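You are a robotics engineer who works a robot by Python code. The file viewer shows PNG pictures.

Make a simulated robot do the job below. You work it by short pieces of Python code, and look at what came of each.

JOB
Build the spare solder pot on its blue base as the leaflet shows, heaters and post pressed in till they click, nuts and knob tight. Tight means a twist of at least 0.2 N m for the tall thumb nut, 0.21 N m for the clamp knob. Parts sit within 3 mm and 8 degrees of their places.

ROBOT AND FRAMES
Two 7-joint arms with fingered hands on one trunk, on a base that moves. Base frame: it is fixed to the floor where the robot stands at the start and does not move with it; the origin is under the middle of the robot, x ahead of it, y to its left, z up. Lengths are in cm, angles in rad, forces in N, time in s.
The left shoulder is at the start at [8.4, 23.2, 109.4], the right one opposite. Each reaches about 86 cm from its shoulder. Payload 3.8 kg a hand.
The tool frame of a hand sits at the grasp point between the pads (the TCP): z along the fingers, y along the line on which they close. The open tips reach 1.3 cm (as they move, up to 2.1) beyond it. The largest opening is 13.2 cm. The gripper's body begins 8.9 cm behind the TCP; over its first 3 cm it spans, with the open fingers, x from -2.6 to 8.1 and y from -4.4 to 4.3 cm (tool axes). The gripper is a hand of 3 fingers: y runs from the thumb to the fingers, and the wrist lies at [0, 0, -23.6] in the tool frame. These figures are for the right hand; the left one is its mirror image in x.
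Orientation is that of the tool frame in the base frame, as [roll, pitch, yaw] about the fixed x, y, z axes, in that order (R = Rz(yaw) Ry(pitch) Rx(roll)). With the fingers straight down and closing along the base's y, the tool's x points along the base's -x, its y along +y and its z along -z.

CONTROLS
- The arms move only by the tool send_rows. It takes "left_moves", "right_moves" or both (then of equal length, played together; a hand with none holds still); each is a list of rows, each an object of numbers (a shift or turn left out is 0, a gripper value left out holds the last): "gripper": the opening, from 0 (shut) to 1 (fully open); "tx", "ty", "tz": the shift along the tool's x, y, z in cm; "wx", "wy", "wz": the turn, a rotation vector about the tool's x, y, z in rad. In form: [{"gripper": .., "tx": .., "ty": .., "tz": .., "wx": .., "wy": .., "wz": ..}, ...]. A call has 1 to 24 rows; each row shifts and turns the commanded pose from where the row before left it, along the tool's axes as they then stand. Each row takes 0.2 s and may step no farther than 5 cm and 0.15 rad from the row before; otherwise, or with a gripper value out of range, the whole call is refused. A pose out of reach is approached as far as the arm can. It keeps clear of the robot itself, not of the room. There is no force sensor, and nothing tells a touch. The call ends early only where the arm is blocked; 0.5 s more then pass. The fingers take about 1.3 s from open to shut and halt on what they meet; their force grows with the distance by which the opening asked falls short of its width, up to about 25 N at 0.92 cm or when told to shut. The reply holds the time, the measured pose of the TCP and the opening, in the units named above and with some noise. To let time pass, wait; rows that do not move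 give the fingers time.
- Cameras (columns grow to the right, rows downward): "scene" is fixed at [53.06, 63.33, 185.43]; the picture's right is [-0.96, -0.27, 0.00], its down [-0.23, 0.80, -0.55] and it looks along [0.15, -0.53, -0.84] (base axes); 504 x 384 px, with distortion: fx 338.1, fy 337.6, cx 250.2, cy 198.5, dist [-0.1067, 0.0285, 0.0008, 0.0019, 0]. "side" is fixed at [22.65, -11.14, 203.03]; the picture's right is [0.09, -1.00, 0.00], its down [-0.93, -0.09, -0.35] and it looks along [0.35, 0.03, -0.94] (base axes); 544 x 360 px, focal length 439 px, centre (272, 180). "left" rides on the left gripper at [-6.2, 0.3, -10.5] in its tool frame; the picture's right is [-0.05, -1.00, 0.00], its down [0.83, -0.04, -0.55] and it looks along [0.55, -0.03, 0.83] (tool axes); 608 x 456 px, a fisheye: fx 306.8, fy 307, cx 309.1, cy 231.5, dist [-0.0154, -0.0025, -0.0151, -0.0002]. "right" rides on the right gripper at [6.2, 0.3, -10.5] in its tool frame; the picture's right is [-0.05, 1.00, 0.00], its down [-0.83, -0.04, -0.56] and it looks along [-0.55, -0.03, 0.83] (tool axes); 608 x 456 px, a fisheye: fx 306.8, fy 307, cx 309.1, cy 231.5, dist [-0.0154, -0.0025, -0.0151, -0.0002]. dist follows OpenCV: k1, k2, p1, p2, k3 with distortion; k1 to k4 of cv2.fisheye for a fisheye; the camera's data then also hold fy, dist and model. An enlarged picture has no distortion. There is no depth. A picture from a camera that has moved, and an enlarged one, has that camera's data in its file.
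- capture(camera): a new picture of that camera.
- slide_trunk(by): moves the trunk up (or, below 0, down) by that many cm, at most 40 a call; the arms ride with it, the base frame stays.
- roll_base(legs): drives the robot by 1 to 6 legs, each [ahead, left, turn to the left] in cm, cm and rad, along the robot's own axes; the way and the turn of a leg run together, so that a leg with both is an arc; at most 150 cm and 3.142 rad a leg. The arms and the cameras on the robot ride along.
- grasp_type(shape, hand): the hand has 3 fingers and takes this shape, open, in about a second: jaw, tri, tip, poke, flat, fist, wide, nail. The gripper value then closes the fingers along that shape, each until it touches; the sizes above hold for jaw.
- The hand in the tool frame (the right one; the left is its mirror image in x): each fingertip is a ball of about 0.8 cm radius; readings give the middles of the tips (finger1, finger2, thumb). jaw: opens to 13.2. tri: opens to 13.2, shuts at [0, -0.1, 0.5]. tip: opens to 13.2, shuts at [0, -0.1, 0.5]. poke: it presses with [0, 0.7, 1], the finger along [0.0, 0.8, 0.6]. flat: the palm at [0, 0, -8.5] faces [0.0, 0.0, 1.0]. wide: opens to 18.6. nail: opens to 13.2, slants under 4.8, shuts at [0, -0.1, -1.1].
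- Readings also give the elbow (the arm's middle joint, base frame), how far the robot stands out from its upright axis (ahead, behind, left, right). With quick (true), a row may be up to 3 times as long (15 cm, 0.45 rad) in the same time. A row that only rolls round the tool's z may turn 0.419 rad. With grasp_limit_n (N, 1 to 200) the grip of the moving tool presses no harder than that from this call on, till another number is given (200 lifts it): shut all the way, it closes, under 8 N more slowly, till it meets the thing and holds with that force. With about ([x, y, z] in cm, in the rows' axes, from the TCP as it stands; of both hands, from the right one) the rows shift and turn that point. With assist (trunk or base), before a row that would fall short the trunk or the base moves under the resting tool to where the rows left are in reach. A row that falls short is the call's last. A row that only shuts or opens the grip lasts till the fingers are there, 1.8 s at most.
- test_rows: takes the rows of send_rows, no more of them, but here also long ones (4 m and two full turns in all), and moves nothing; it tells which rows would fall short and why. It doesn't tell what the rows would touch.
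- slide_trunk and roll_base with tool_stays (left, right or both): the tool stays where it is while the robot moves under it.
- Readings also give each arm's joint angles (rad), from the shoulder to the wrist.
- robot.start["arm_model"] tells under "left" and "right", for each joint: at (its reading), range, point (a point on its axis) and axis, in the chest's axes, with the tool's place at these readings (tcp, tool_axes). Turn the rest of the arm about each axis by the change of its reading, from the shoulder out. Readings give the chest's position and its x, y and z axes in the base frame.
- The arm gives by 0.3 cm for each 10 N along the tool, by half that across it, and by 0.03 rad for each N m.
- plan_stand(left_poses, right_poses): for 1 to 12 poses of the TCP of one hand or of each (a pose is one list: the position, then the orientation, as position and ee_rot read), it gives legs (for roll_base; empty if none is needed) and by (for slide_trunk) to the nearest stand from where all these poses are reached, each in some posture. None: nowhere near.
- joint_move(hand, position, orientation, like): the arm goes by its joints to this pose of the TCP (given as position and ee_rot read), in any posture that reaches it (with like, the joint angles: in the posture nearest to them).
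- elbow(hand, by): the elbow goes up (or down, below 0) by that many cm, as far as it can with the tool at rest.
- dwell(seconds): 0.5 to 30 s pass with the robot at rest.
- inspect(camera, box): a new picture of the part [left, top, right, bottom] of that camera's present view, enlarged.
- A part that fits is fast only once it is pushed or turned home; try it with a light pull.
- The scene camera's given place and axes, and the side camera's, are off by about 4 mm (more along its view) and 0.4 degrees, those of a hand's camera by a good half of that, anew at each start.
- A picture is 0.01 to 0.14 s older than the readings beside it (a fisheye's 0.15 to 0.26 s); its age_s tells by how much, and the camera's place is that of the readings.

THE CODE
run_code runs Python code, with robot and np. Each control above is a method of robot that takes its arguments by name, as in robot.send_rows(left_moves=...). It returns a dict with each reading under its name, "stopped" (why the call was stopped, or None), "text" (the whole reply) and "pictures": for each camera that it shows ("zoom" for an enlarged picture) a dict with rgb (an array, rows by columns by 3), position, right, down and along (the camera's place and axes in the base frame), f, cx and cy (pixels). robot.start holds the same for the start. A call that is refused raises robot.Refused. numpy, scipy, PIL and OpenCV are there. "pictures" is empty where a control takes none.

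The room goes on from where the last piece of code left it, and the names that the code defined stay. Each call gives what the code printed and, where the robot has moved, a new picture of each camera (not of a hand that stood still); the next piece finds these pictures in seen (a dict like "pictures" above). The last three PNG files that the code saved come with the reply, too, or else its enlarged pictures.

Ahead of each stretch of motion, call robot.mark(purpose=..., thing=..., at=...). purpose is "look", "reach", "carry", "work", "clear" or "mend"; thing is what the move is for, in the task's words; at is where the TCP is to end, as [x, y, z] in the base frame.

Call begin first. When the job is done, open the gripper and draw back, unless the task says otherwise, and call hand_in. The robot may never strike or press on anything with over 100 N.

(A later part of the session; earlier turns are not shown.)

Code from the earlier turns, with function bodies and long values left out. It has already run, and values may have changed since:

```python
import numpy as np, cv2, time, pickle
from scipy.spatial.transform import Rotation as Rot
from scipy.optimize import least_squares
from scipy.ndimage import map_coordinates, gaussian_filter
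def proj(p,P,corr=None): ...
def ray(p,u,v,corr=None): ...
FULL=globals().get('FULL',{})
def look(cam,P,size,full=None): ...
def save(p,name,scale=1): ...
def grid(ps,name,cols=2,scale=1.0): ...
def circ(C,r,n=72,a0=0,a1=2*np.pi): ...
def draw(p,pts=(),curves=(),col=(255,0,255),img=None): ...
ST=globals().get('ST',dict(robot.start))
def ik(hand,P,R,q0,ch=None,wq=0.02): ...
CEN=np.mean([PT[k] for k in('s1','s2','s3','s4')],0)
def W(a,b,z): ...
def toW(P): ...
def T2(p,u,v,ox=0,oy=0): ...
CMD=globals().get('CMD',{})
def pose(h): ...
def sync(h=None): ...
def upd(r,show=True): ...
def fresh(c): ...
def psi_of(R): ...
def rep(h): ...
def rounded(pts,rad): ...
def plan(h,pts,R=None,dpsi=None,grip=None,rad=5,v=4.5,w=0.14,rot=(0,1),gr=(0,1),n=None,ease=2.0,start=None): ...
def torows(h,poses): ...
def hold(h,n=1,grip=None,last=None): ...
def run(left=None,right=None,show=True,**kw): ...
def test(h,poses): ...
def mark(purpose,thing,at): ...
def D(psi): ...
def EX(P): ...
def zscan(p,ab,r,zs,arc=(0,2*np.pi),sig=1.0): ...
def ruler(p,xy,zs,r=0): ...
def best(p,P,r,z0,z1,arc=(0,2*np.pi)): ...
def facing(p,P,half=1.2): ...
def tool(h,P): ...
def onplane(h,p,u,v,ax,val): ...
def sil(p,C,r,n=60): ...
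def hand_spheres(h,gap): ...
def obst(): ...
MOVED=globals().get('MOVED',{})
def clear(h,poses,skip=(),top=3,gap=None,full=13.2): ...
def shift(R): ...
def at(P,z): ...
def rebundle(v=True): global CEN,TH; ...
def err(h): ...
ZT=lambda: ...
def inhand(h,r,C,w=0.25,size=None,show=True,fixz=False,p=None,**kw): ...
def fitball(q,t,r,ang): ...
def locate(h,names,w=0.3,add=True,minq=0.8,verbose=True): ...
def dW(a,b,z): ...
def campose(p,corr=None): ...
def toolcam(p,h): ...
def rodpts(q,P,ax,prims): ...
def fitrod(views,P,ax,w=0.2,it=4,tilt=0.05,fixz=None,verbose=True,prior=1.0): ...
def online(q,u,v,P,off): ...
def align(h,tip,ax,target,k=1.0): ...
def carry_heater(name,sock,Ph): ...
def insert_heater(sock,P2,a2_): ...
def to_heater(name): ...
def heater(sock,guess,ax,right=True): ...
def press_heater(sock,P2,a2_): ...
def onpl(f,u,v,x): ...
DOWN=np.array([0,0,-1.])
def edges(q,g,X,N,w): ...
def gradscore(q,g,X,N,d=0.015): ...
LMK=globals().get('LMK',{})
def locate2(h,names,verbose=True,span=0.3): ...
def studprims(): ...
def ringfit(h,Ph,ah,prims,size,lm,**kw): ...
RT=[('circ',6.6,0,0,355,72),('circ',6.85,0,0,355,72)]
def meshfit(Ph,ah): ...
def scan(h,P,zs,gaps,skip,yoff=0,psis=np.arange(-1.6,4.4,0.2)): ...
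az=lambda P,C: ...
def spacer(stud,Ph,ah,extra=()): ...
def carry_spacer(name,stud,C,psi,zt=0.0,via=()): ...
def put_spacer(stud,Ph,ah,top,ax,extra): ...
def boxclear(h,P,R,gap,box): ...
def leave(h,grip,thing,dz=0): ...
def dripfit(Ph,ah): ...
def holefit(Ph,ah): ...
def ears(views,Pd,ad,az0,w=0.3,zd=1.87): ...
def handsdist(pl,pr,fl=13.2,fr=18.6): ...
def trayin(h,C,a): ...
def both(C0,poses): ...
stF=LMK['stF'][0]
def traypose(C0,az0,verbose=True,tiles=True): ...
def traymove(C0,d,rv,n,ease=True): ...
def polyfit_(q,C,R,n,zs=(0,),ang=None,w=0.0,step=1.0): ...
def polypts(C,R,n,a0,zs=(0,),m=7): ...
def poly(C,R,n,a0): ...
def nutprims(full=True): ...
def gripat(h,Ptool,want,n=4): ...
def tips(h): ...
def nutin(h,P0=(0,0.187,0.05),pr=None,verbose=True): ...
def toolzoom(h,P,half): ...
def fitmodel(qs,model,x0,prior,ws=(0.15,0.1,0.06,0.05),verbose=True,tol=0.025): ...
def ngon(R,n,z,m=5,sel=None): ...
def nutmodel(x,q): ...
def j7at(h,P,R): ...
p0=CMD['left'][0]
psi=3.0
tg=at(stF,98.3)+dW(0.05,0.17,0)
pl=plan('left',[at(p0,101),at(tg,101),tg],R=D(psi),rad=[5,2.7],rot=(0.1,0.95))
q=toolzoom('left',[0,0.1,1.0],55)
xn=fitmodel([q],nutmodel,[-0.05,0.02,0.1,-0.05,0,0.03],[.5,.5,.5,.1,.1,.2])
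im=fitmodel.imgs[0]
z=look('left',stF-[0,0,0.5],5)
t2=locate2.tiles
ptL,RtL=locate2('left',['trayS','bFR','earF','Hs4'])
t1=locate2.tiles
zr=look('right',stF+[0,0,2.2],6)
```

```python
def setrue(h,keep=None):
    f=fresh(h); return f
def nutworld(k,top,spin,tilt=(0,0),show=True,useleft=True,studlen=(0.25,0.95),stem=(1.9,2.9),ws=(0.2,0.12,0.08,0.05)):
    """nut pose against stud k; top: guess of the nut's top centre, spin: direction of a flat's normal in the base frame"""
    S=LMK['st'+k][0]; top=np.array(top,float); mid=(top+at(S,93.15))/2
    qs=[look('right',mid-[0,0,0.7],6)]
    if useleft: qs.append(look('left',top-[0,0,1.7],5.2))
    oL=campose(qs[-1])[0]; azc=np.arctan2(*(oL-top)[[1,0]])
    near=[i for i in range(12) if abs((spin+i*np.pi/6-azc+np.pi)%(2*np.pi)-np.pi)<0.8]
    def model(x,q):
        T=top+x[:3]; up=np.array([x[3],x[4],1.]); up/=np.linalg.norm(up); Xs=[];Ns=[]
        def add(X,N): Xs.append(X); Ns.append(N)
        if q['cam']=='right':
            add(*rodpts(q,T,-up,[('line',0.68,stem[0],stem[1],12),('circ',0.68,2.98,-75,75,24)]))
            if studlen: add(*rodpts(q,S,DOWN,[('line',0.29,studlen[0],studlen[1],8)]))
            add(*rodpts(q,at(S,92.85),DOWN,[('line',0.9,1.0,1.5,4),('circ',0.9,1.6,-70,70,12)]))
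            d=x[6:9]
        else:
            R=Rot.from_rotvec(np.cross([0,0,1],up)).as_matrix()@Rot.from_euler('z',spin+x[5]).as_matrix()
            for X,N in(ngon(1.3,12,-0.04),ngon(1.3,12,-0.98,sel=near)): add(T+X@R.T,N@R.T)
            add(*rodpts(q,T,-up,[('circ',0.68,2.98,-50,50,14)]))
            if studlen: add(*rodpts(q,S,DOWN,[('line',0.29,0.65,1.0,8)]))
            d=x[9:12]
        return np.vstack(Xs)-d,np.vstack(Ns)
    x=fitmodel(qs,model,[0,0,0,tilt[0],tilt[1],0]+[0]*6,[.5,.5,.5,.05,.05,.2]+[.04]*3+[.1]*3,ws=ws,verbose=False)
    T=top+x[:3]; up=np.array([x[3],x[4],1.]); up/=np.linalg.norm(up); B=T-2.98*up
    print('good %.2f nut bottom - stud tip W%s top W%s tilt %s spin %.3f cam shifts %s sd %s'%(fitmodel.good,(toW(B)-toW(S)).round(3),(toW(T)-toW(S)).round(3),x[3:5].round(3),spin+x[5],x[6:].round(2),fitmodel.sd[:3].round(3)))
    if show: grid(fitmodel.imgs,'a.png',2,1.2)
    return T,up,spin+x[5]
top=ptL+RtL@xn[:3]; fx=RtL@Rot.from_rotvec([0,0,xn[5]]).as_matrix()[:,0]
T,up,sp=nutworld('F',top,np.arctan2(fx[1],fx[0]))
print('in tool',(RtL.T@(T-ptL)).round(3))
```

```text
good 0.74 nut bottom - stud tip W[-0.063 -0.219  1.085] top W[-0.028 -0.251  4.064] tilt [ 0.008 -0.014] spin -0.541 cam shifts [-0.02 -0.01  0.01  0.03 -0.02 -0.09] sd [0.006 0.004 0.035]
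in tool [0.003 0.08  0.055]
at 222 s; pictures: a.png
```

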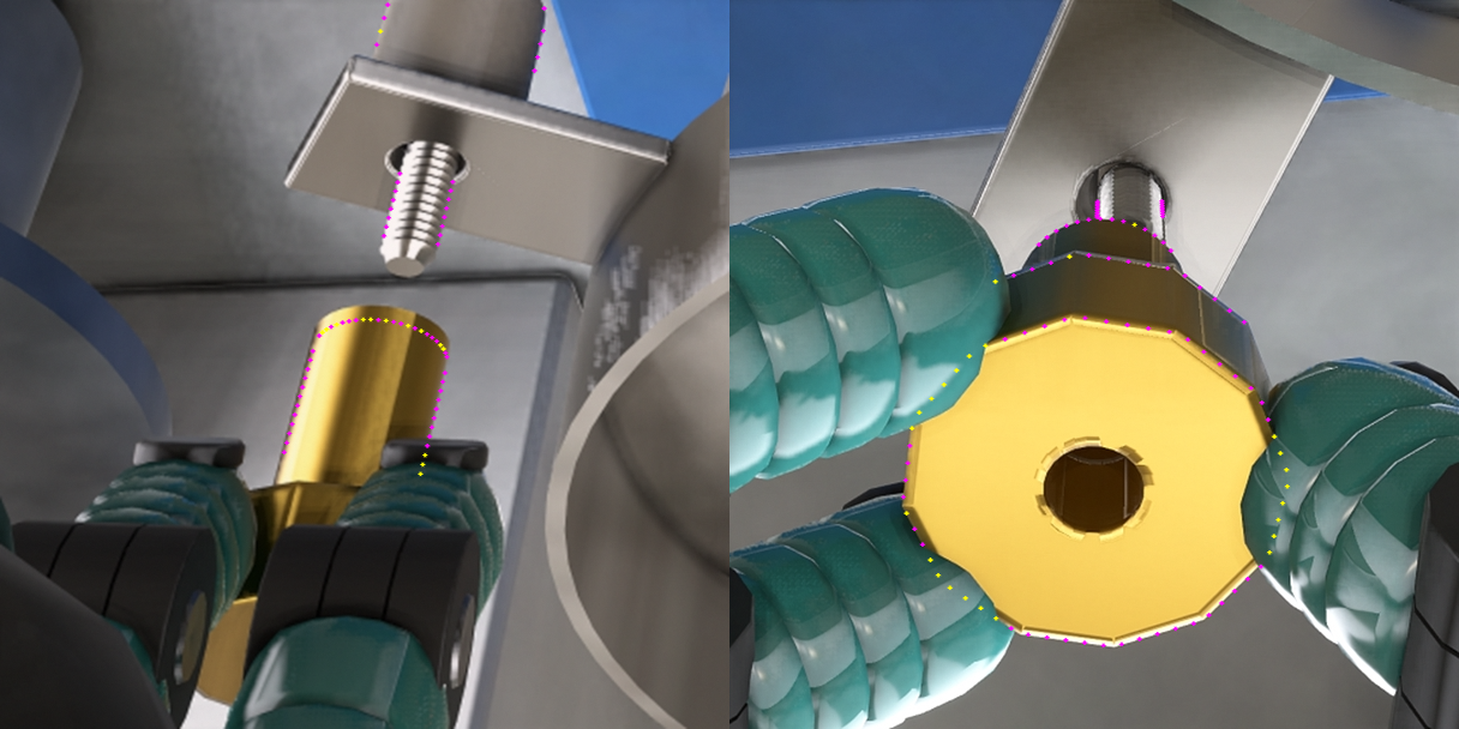

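```python
T,up,sp=nutworld('F',T-[0,0,0.15],sp,ws=(0.1,0.08,0.05,0.05))
print('in tool',(RtL.T@(T-ptL)).round(3), 'cmd z',CMD['left'][0][2])
```

```text
good 0.75 nut bottom - stud tip W[-0.057 -0.214  0.948] top W[-0.021 -0.244  3.928] tilt [ 0.009 -0.013] spin -0.522 cam shifts [-0.02 -0.01  0.02  0.03 -0.02 -0.21] sd [0.005 0.004 0.022]
in tool [0.008 0.072 0.192] cmd z 98.3
at 222 s; pictures: a.png
```

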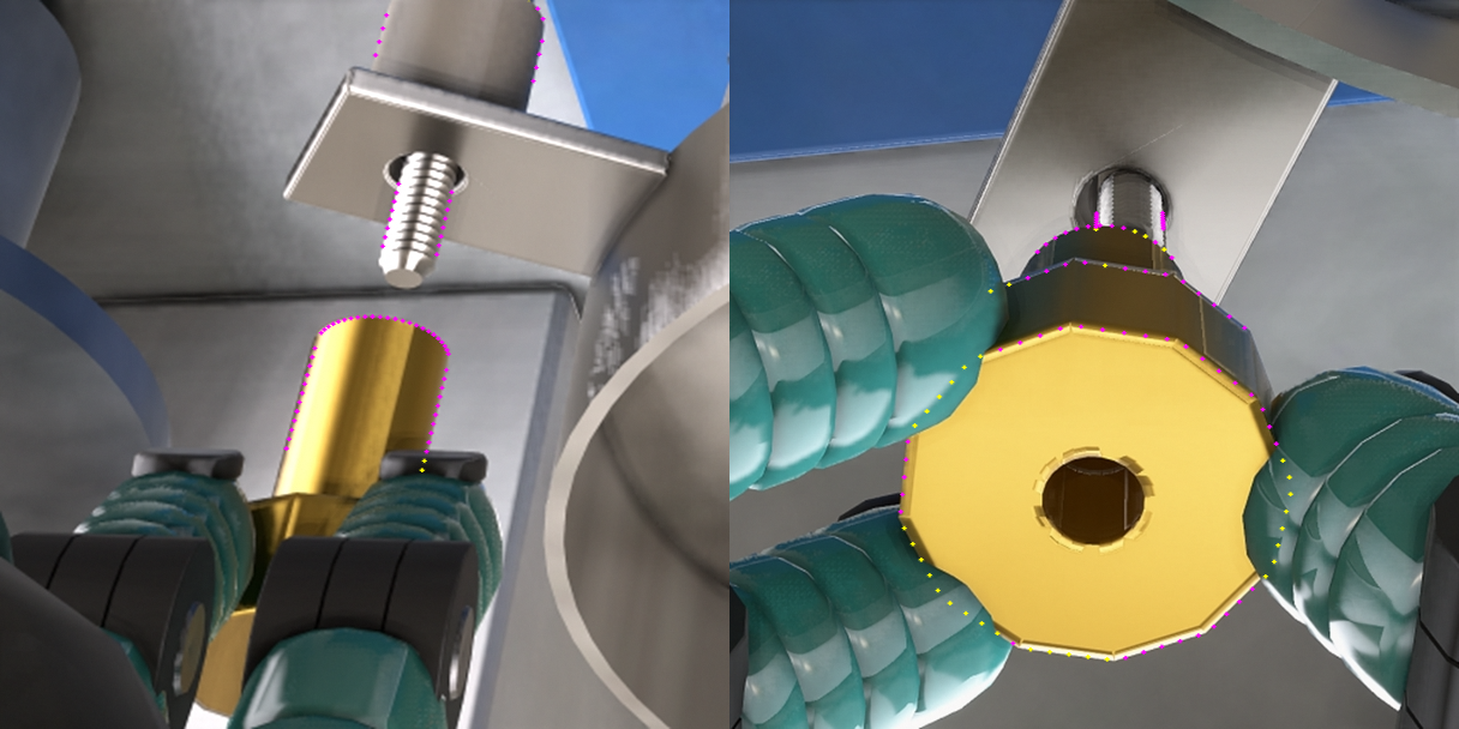

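```python
def step(h,d,n=3,holdn=2,R=None,show=True,**kw):
    pl=plan(h,[CMD[h][0]+np.array(d)],R=R,n=n); return run(**{h:pl+[pl[-1]]*holdn},show=show,**kw)
def refresh(keepright=True):
    t=RT[0]; fresh('right'); FULL['right']['true']=t; fresh('left')
RT=[FULL['right']['true']]
d=dW(0.05,0.195,-0.8); step('left',d)
refresh(); locate2('left',['bFR','earF'])
T,up,sp=nutworld('F',T+d,sp,ws=(0.12,0.08,0.05,0.05),studlen=(0.45,0.95))
```

```text
left W[10.04 -5.83 97.79] psi 2.997 tilt [ 0.0054 -0.0052] gap 1.65 | meas-cmd W[-0.02 -0.44  0.29] rot [-0.0052 -0.0054 -0.0031] | q [ 2.34  0.48 -1.4   1.22 -1.26  1.62  2.66] t 222.9
locate left  bFR 27/30 earF 15/44 shift [ 0.03   0.06   0.041 -0.001 -0.001  0.001] true-cmd [-0.126 -0.319  0.073]
good 0.82 nut bottom - stud tip W[-0.062 -0.111  0.287] top W[-0.033 -0.138  3.266] tilt [ 0.007 -0.011] spin -0.537 cam shifts [-0.02 -0.02  0.02 -0.   -0.12 -0.11] sd [0.005 0.004 0.006]
at 223 s; pictures: scene, left, side, a.png
```

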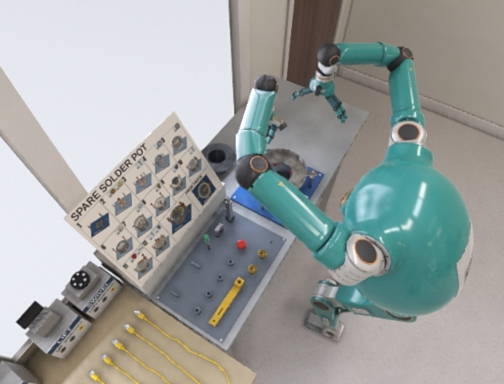

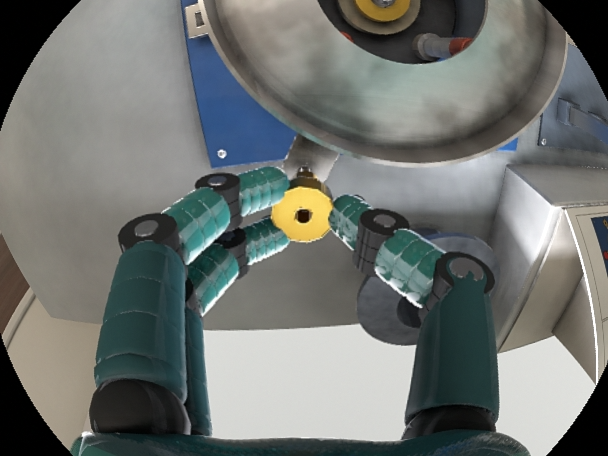

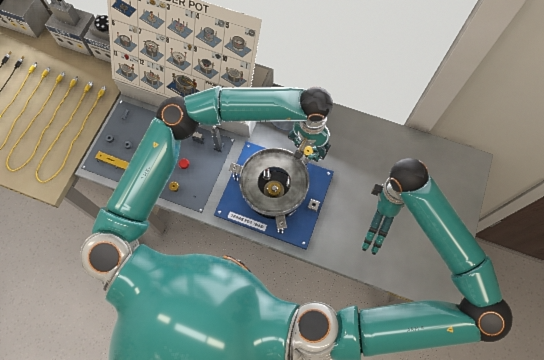

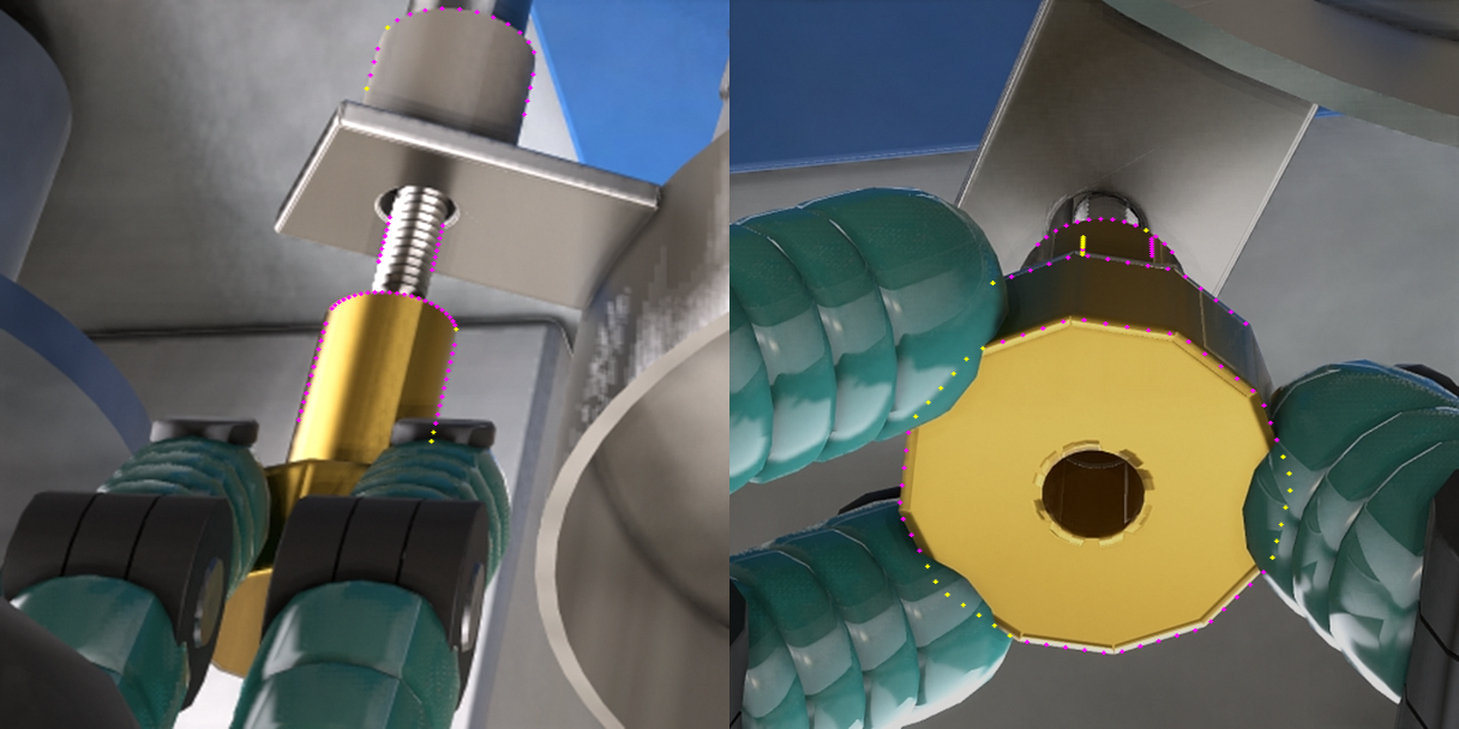

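```python
def nutz(k,B0,verbose=True,name='a.png',w=(0.25,0.12,0.06,0.05),stem=(2.0,2.9)):
    """height of the nut's lower end from the right camera, the nut taken to be on the stud's axis along the view"""
    S=LMK['st'+k][0]; q=look('right',at(S,B0+0.2),5.5); o=campose(q)[0]; v=S-o; v[2]=0; v/=np.linalg.norm(v); e=np.array([-v[1],v[0],0])
    g=gaussian_filter(q['rgb'].astype(float),(1.2,1.2,0))
    def model(x,q):
        up=np.array([0,0,1.])+e*x[2]; B=at(S,B0)+e*x[0]+[0,0,x[1]]
        X,N=rodpts(q,B+2.98*up,-up,[('line',0.68,stem[0],stem[1],12),('circ',0.68,2.98,-75,75,30)])
        X2,N2=rodpts(q,at(S,92.85),DOWN,[('line',0.9,1.0,1.5,4),('circ',0.9,1.6,-70,70,16)])
        return np.vstack([X,X2])-e*x[3]-[0,0,x[4]],np.vstack([N,N2])
    yel=(g[...,0]-g[...,2])/(g.sum(2)+30)
    zs=np.arange(-0.7,0.71,0.02); sc=[]
    for z in zs:
        X,N=rodpts(q,at(S,B0+z+2.98),DOWN,[('circ',0.68,2.98,-60,60,20)]); a=proj(q,X+[0,0,.06]); b=proj(q,X-[0,0,.06])
        sc.append((map_coordinates(yel,[a[:,1],a[:,0]],order=1)-map_coordinates(yel,[b[:,1],b[:,0]],order=1)).mean())
    z0=zs[np.argmax(sc)]
    x=fitmodel([q],model,[0,z0,0,0,0],[.3,.3,.05,.1,.1],ws=w[1:],verbose=False)
    if verbose: print('nut end z %.3f (%.3f over the ear) side %.3f lean %.3f good %.2f cam %s'%(B0+x[1],B0+x[1]-93.15,x[0],x[2],fitmodel.good,x[3:].round(2)))
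    if name: save(fitmodel.imgs[0],name,1.2)
    nutz.q=q
    return B0+x[1]
mark('carry','tall thumb nut',CMD['left'][0]-[0,0,0.6])
step('left',dW(0.02,0,-0.6))
refresh(); B=nutz('F',93.9)
q=toolzoom('left',[0,0.1,1.0],55); xn=fitmodel([q],nutmodel,xn,[.5,.5,.5,.1,.1,.2]); save(fitmodel.imgs[0],'b.png')
```

```text
left W[ 9.91 -5.69 97.11] psi 2.997 tilt [ 0.0035 -0.0044] gap 1.65 | meas-cmd W[-0.17 -0.3   0.21] rot [-0.0044 -0.0035 -0.0031] | q [ 2.33  0.48 -1.41  1.22 -1.26  1.61  2.66] t 224.0
nut end z 93.814 (0.664 over the ear) side -0.045 lean 0.033 good 0.88 cam [0.01 0.  ]
fit good 64/89 x [-0.039  0.074 -0.04   0.006 -0.022  0.128] sd [0.007 0.003 0.012 0.002 0.002 0.006]
at 224 s; pictures: scene, left, side, a.png, b.png
```

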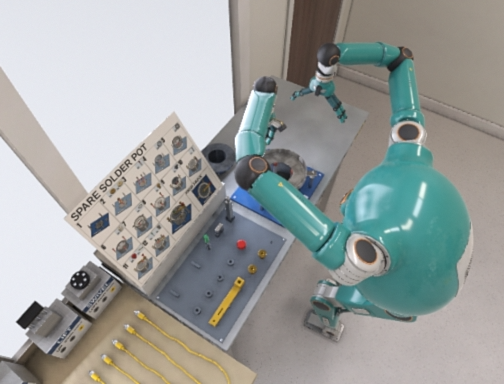

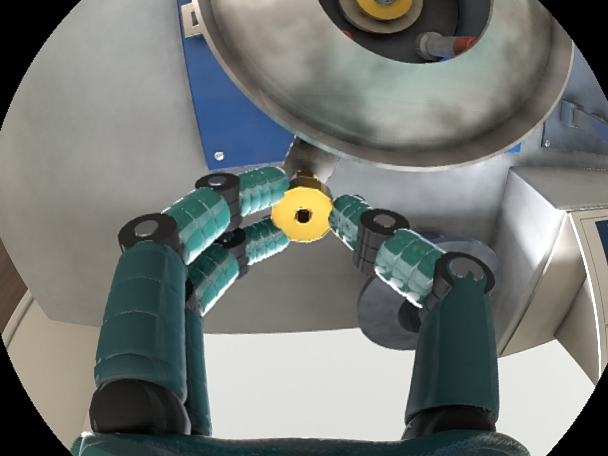

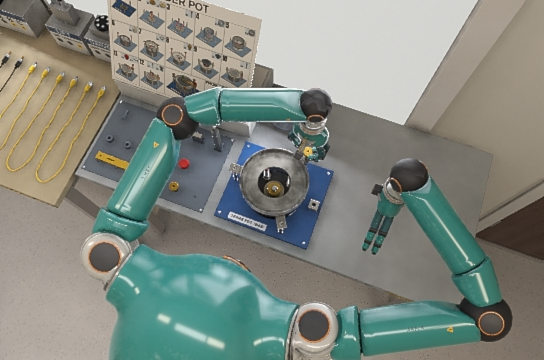

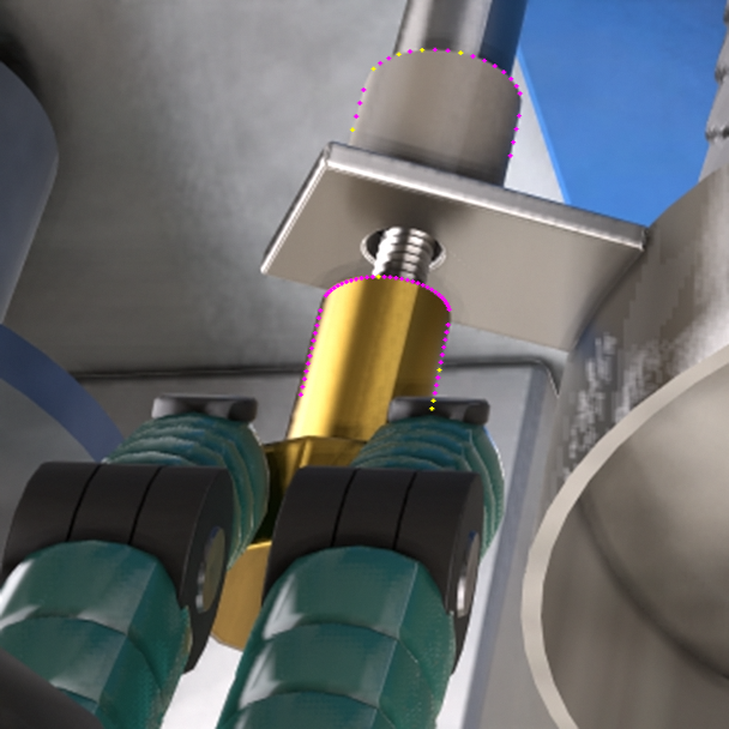

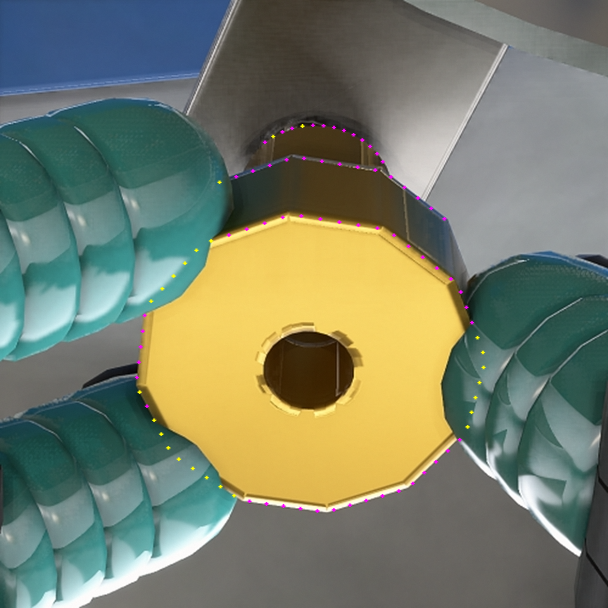

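```python
step('left',dW(0,0,-0.3),n=2)
refresh(); B=nutz('F',93.6)
q=toolzoom('left',[0,0.1,1.0],55); xn=fitmodel([q],nutmodel,xn,[.5,.5,.5,.1,.1,.2]); save(fitmodel.imgs[0],'b.png'); print(ST['left_fingertips'])
```

```text
left W[ 9.85 -5.73 96.78] psi 2.997 tilt [ 0.0035 -0.0044] gap 1.65 | meas-cmd W[-0.23 -0.34  0.18] rot [-0.0044 -0.0035 -0.0031] | q [ 2.32  0.48 -1.41  1.23 -1.27  1.61  2.67] t 224.9
nut end z 93.550 (0.400 over the ear) side -0.002 lean 0.049 good 0.85 cam [0.03 0.02]
fit good 68/89 x [-0.037  0.068 -0.04  -0.    -0.028  0.122] sd [0.006 0.002 0.01  0.002 0.001 0.006]
[[-1.19, 1.46, 0.52], [1.16, 1.43, 0.5], [0.03, -1.7, 0.38]]
at 225 s; pictures: scene, side, a.png, b.png
```

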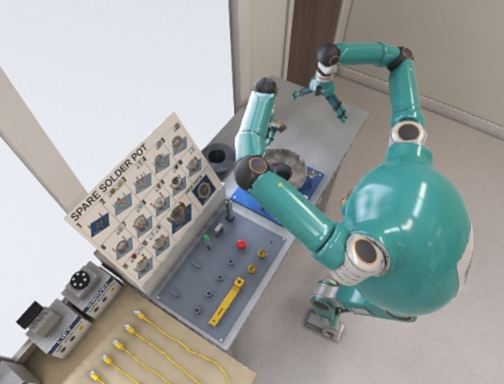

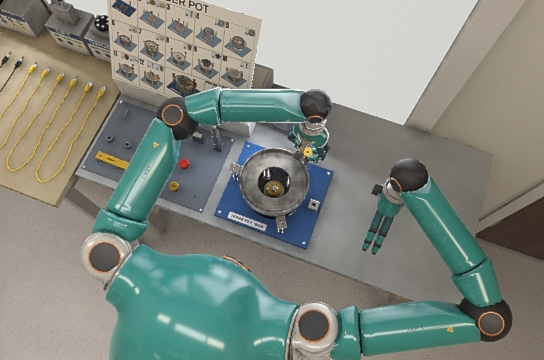

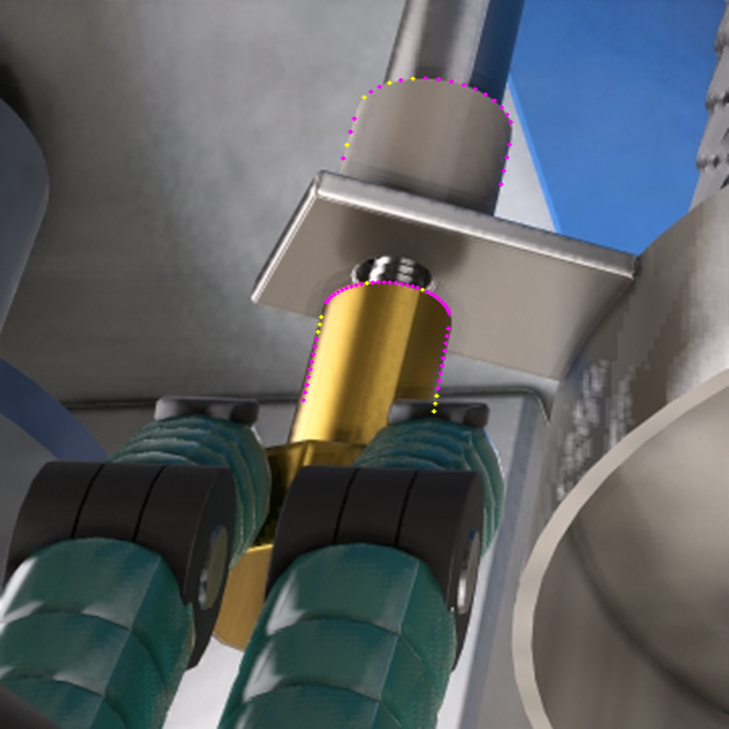

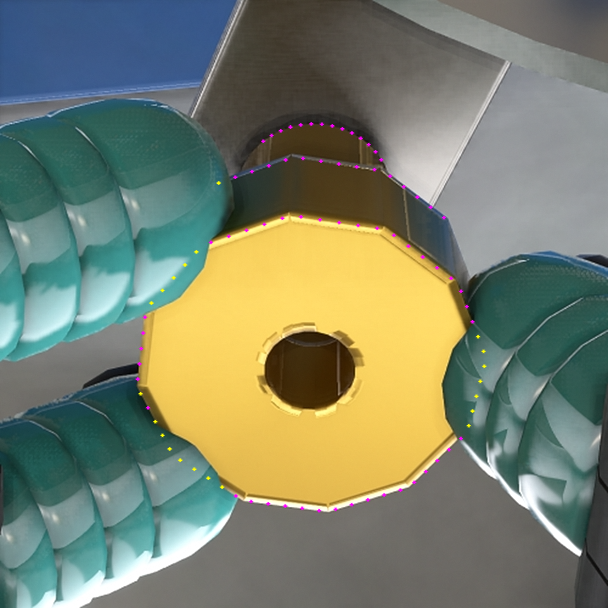

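```python
q=nutz.q
for px in((208,398),(440,398)):
    o,dd=ray(q,px[0]/1.2,px[1]/1.2)
    for y in(1.5,1.9,2.3):
        t=(-5.75-y-toW(o)[1])/(toW(o+dd)[1]-toW(o)[1]); print(y,toW(o+dd*t).round(2),end=' ')
    print()
step('left',dW(0.1,0.02,-0.22),n=2)
refresh(); B=nutz('F',93.35)
q=toolzoom('left',[0,0.1,1.0],55); xn=fitmodel([q],nutmodel,xn,[.5,.5,.5,.1,.1,.2]); save(fitmodel.imgs[0],'b.png'); print(ST['left_fingertips'])
```

```text
1.5 [11.09 -7.25 95.19] 1.9 [10.91 -7.65 95.41] 2.3 [10.74 -8.05 95.63] 
1.5 [ 8.69 -7.25 95.27] 1.9 [ 8.56 -7.65 95.49] 2.3 [ 8.42 -8.05 95.71] 
left W[ 9.85 -5.71 96.73] psi 2.997 tilt [ 0.0046 -0.007 ] gap 1.69 | meas-cmd W[-0.33 -0.35  0.35] rot [-0.007  -0.0046 -0.0031] | q [ 2.32  0.49 -1.41  1.23 -1.27  1.61  2.67] t 225.8
nut end z 93.544 (0.394 over the ear) side 0.005 lean 0.036 good 0.92 cam [0.04 0.01]
fit good 68/89 x [-0.038  0.082 -0.08   0.002 -0.029  0.114] sd [0.006 0.002 0.01  0.002 0.001 0.006]
[[-1.19, 1.46, 0.52], [1.16, 1.43, 0.5], [0.03, -1.69, 0.27]]
at 226 s; pictures: scene, side, a.png, b.png
```

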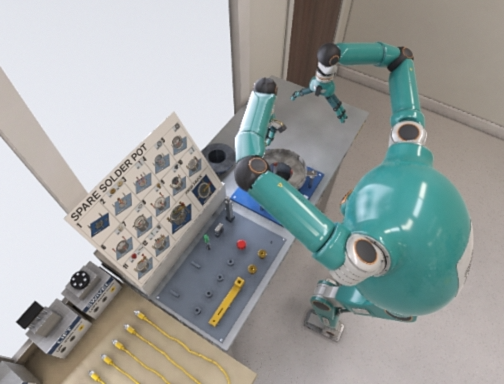

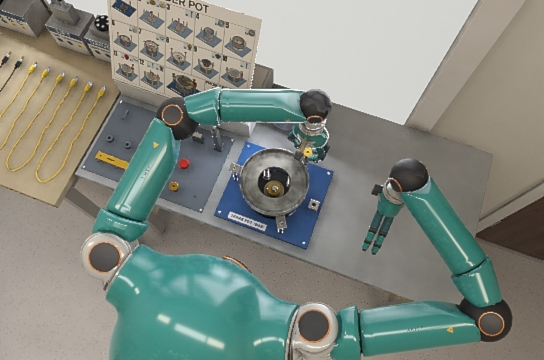

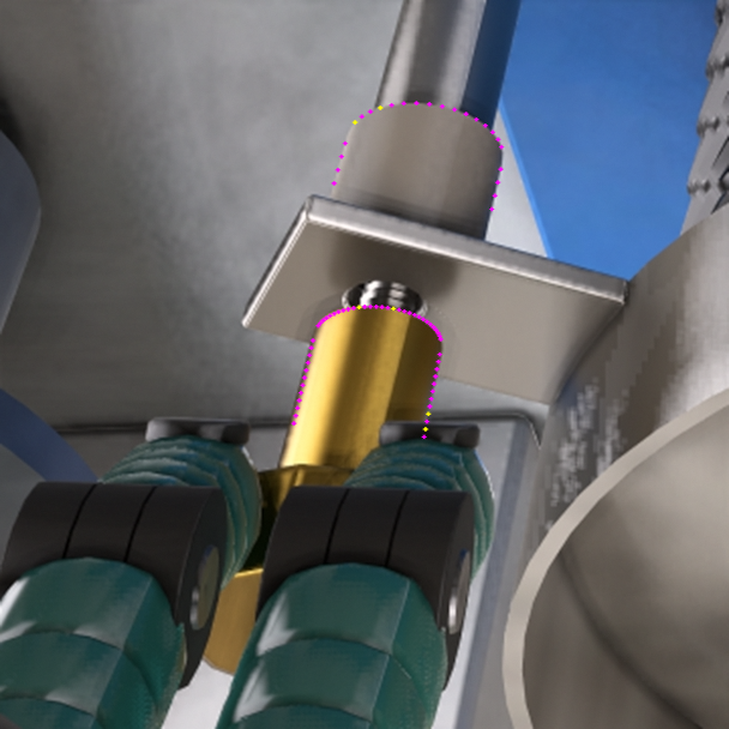

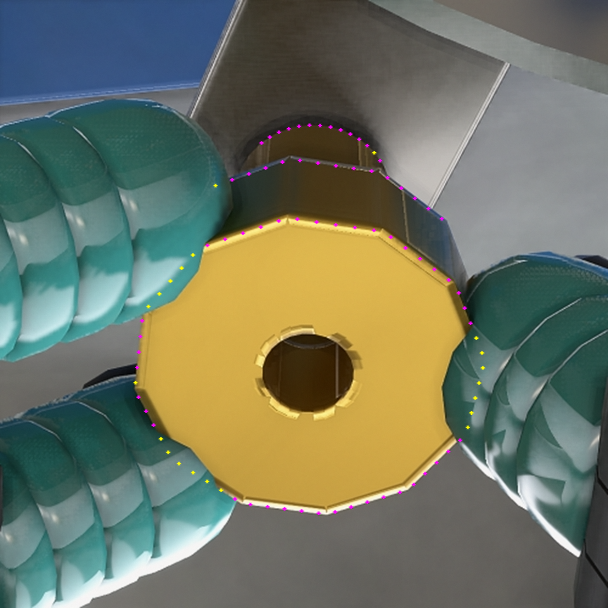

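```python
def rollrows(ang,maxs=0.415):
    n=int(np.ceil(abs(ang)/maxs+1)); w=np.ones(n); 
    if n>2: w[0]=w[-1]=0.5
    return [float(a) for a in w/w.sum()*ang]
def roll(h,ang,c=(0,0,0),holdn=0,show=True,maxs=0.415,**kw):
    rows=[{'wz':a} for a in rollrows(ang,maxs)]+[{'wz':0.0}]*holdn; c=np.array(c,float)
    if np.abs(c).max()>0: kw['about']=[float(v) for v in c]
    r=upd(robot.send_rows(**{h+'_moves':rows},**kw))
    p,R=CMD[h]; R2=R@Rot.from_rotvec([0,0,ang]).as_matrix(); CMD[h]=(p+R@c-R2@c,R2)
    if r.get('stopped'): print(r['text'])
    if show: rep(h)
    return r
AB=np.array([-0.05,0.08,0])
mark('work','tall thumb nut',CMD['left'][0])
try:
    roll('left',np.radians(300),AB,holdn=1)
    refresh(); B=nutz('F',93.45)
    q=toolzoom('left',[0,0.1,1.0],55); xn=fitmodel([q],nutmodel,xn,[.5,.5,.5,.1,.1,.2]); save(fitmodel.imgs[0],'b.png'); print(ST['left_fingertips'])
except robot.Refused as e: print('refused',e)
```

```text
left W[ 9.81 -5.66 96.69] psi -2.243 tilt [-0.0015 -0.0031] gap 1.78 | meas-cmd W[-0.28 -0.31  0.31] rot [-0.0031  0.0015 -0.0073] | q [ 2.17  0.44 -1.16  1.23 -1.48  1.76 -2.54] t 229.0
nut end z 93.450 (0.300 over the ear) side 0.000 lean 0.000 good 0.85 cam [0. 0.]
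fit good 54/89 x [-0.078  0.028 -0.124  0.005 -0.015  0.082] sd [0.007 0.003 0.011 0.002 0.001 0.007]
[[-1.29, 1.56, 0.42], [1.16, 1.43, 0.5], [0.03, -1.69, 0.27]]
at 229 s; pictures: scene, left, side, a.png, b.png
```

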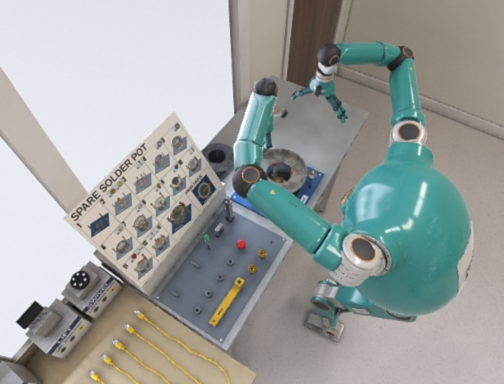

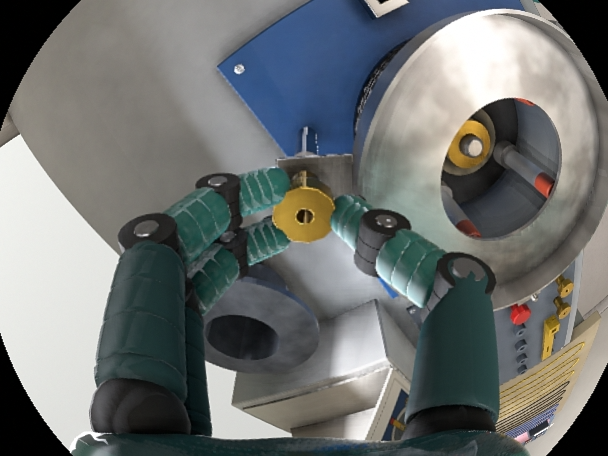

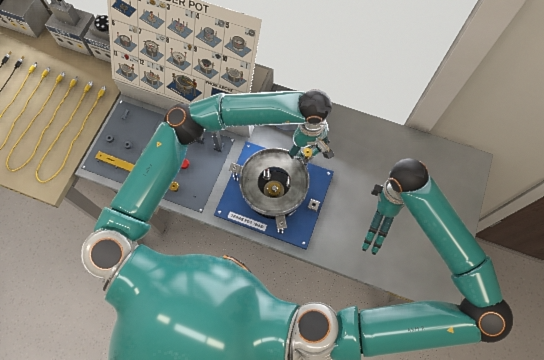

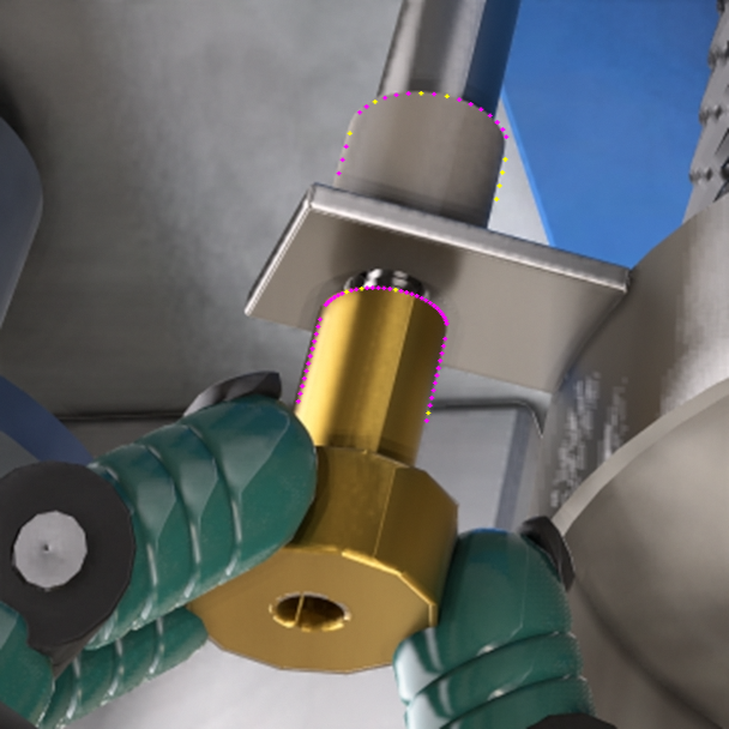

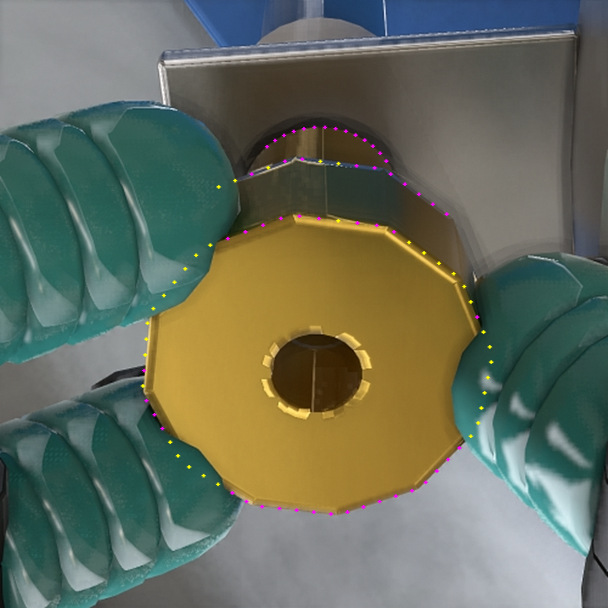

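```python
def fitmodel_fix(): pass
_old=fitmodel
def fitmodel(qs,model,x0,prior,ws=(0.15,0.1,0.06,0.05),verbose=True,tol=0.025):
    G=[gaussian_filter(q['rgb'].astype(float),(0.9,0.9,0)) for q in qs]; x0=np.array(x0,float); prior=np.array(prior,float); u=np.zeros(len(x0))
    for w in ws:
        E=[edges(q,g,*model(x0+u*prior,q),w) for q,g in zip(qs,G)]; WT=np.concatenate([e[2] for e in E]); u0=u.copy()
        def raw(x): return np.concatenate([((proj(q,model(x,q)[0])-e)*n).sum(1) for q,(e,n,wt) in zip(qs,E)])
        def res(du):
            r=raw(x0+(u0+du)*prior)/max(0.008,w/6); return np.r_[np.sign(r)*np.sqrt(np.log1p(r*r))*WT,u0+du]
        S=least_squares(res,np.zeros(len(u))); u=u0+S.x
    x=x0+u*prior; rr=raw(x); good=(np.abs(rr)<tol)&(WT>0.3); k=0; fitmodel.imgs=[]
    for q in qs:
        X,_=model(x,q); im=q['rgb'].copy()
        for (a,b),gd in zip(np.clip(proj(q,X),-1e4,1e4),good[k:k+len(X)]): cv2.circle(im,(int((a-.5)*16),int((b-.5)*16)),20,(255,0,255) if gd else(255,255,0),-1,cv2.LINE_AA,4)
        k+=len(X); fitmodel.imgs.append(im)
    fitmodel.sd=np.sqrt(np.diag(np.linalg.inv(S.jac.T@S.jac)))*prior; fitmodel.good=good.mean()
    if verbose: print('fit good %d/%d'%(good.sum(),len(good)),'x',x.round(3),'sd',fitmodel.sd.round(3))
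    return x
B=nutz('F',93.45); q=nutz.q
R=CMD['left'][1]; u=-R[:,1]; n=R[:,0]
for name,px,xo in(('nail tip',(524,520),0.5),('nail tip2',(548,520),0.5),('nail back',(572,588),0.5),('head top near',(340,550),None),('head bottom near',(380,452),None)):
    o,dd=ray(q,px[0]/1.2,px[1]/1.2)
    if xo is None:
        t=np.linspace(20,45,2000); P=o+dd*t[:,None]; r=np.hypot(*(P-stF)[:,:2].T); print(name,P[np.argmax(r<1.3)][2].round(2)); continue
    for s in(-0.5,0,0.5):
        t=((stF+n*s-o)@n)/(dd@n); P=o+dd*t; print(name,s,'radial %.2f z %.2f'%((P-stF)@u,P[2]),end=' | ')
    print()
z=look('right',stF+u*2+[0,0,1.2],3.5); save(z,'b.png',1.3)
pt,Rt=locate2('left',['bFR','pin','trayS']); print(toW(pt))
```

```text
nut end z 93.465 (0.315 over the ear) side 0.007 lean 0.036 good 0.90 cam [0.03 0.02]
nail tip -0.5 radial 1.83 z 95.24 | nail tip 0 radial 2.03 z 94.97 | nail tip 0.5 radial 2.23 z 94.71 | 
nail tip2 -0.5 radial 2.10 z 95.16 | nail tip2 0 radial 2.30 z 94.90 | nail tip2 0.5 radial 2.50 z 94.63 | 
nail back -0.5 radial 2.50 z 95.74 | nail back 0 radial 2.71 z 95.48 | nail back 0.5 radial 2.92 z 95.23 | 
head top near 96.44
head bottom near 95.45
locate left  bFR 2/30 pin 26/36 trayS 190/240 shift [-0.302 -0.224  0.007 -0.002 -0.001 -0.001] true-cmd [-0.232 -0.65   0.18 ]
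[ 9.8554 -5.9989 96.5603]
at 229 s; pictures: a.png, b.png
```

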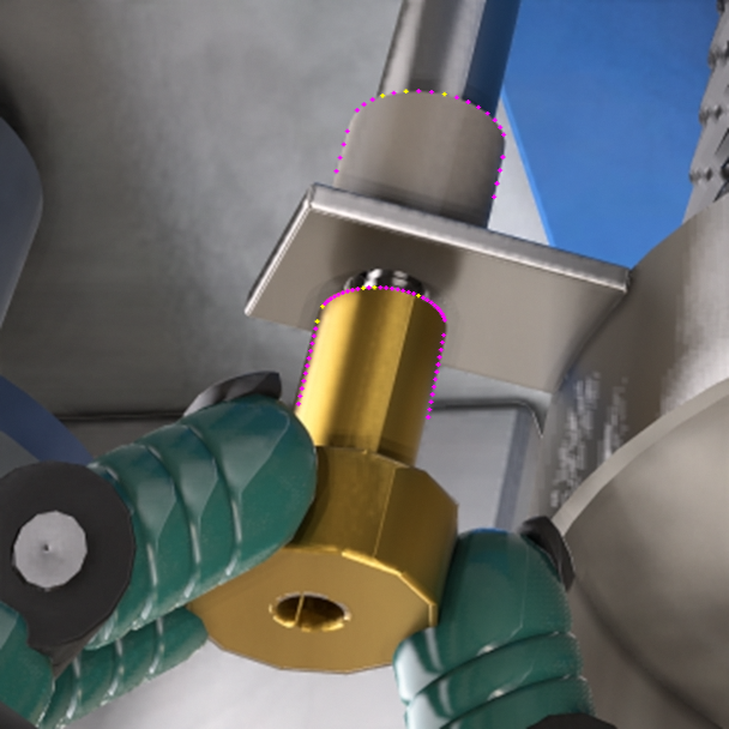

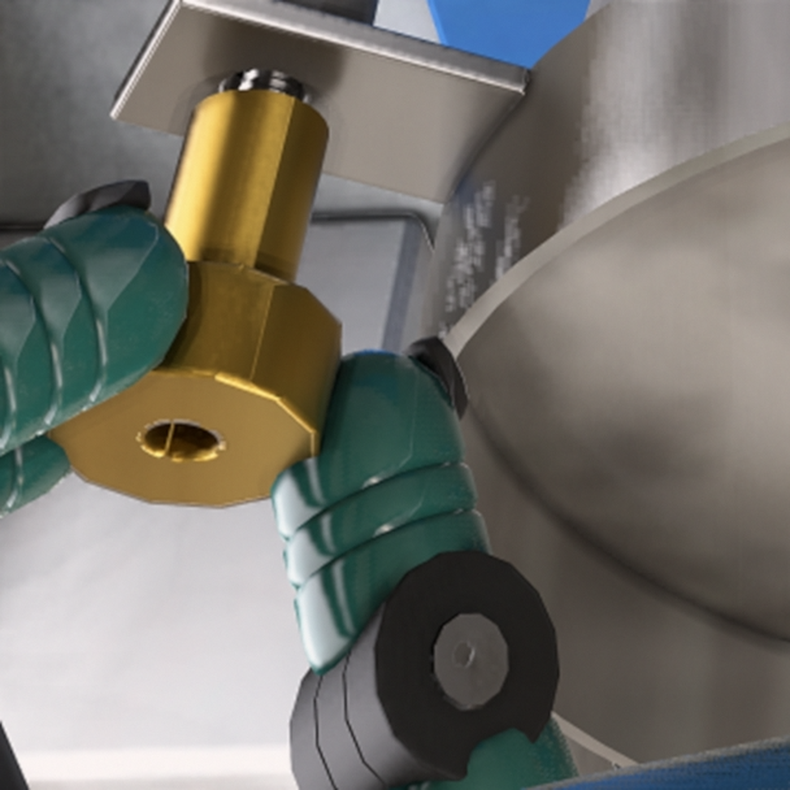

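```python
NR=1.325
def nutmodel(x,q):
    X1,N1=ngon(NR,12,0.04); X2,N2=ngon(NR,12,0.98,sel=[5,6,7])
    a=np.radians(np.linspace(130,230,14)); N3=np.c_[np.cos(a),np.sin(a),0*a]; X3=N3*0.7+[0,0,2.96]
    R=Rot.from_rotvec([x[3],x[4],0]).as_matrix()@Rot.from_rotvec([0,0,x[5]]).as_matrix()
    return x[:3]+np.vstack([X1,X2,X3])@R.T,np.vstack([N1,N2,N3])@R.T
def nutsee(z0,tilt=0.02,search=True,h='left',verbose=True,xy=(0,0.05)):
    fresh(h); q=toolzoom(h,[0,0.1,z0+0.8],55); g=gaussian_filter(q['rgb'].astype(float),(2,2,0)); best=(-1,None)
    for dx in np.arange(-0.3,0.31,0.06):
        for dy in np.arange(-0.3,0.31,0.06):
            for a in np.radians([-12,-6,0,6,12]):
                x=np.array([xy[0]+dx,xy[1]+dy,z0,0,0,a]); s=gradscore(q,g,*nutmodel(x,q),0.03)
                if s>best[0]: best=(s,x)
    x=fitmodel([q],nutmodel,best[1],[.5,.5,.15,tilt,tilt,.2],ws=(0.1,0.07,0.05),verbose=verbose); nutsee.img=fitmodel.imgs[0]; return x
def openlift(h,g,dz):
    p,R=CMD[h]; return run(**{h:[(p+[0,0,dz],R,g)]*2},show=False)
openlift('left',0.26,0.4)
x1=nutsee(0.45); i1=nutsee.img; R1=CMD['left'][1]
roll('left',-np.radians(300),AB,holdn=1)
x2=nutsee(0.45); i2=nutsee.img; R2=CMD['left'][1]
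print('nut off the roll axis, W:',(toW(CEN+R1@(x1[:3]-AB))-toW(CEN)).round(3),(toW(CEN+R2@(x2[:3]-AB))-toW(CEN)).round(3))
refresh(); B=nutz('F',93.45); grid([i1,i2,fitmodel.imgs[0]],'a.png',3,0.8); print(ST['left_fingertips'],CMD['left'][0][2])
```

```text
fit good 79/89 x [-0.083 -0.004  0.387  0.005 -0.017  0.086] sd [0.006 0.002 0.01  0.002 0.001 0.006]
left W[ 9.95 -5.72 96.84] psi 3.005 tilt [-0.0023 -0.0029] gap 3.50 | meas-cmd W[-0.23 -0.35  0.06] rot [-0.0029  0.0023  0.0049] | q [ 2.34  0.48 -1.44  1.22 -1.24  1.59  2.66] t 233.3
fit good 88/89 x [-0.029  0.066  0.435  0.    -0.029  0.101] sd [0.005 0.002 0.009 0.002 0.001 0.005]
nut off the roll axis, W: [-0.086  0.026 -0.387] [ 0.023  0.011 -0.435]
nut end z 93.457 (0.307 over the ear) side -0.007 lean 0.063 good 0.81 cam [0.   0.05]
[[-1.19, 2.53, 0.49], [1.15, 2.49, 0.48], [-0.07, -2.6, 0.49]] 96.78000000000002
at 233 s; pictures: scene, left, side, a.png
```

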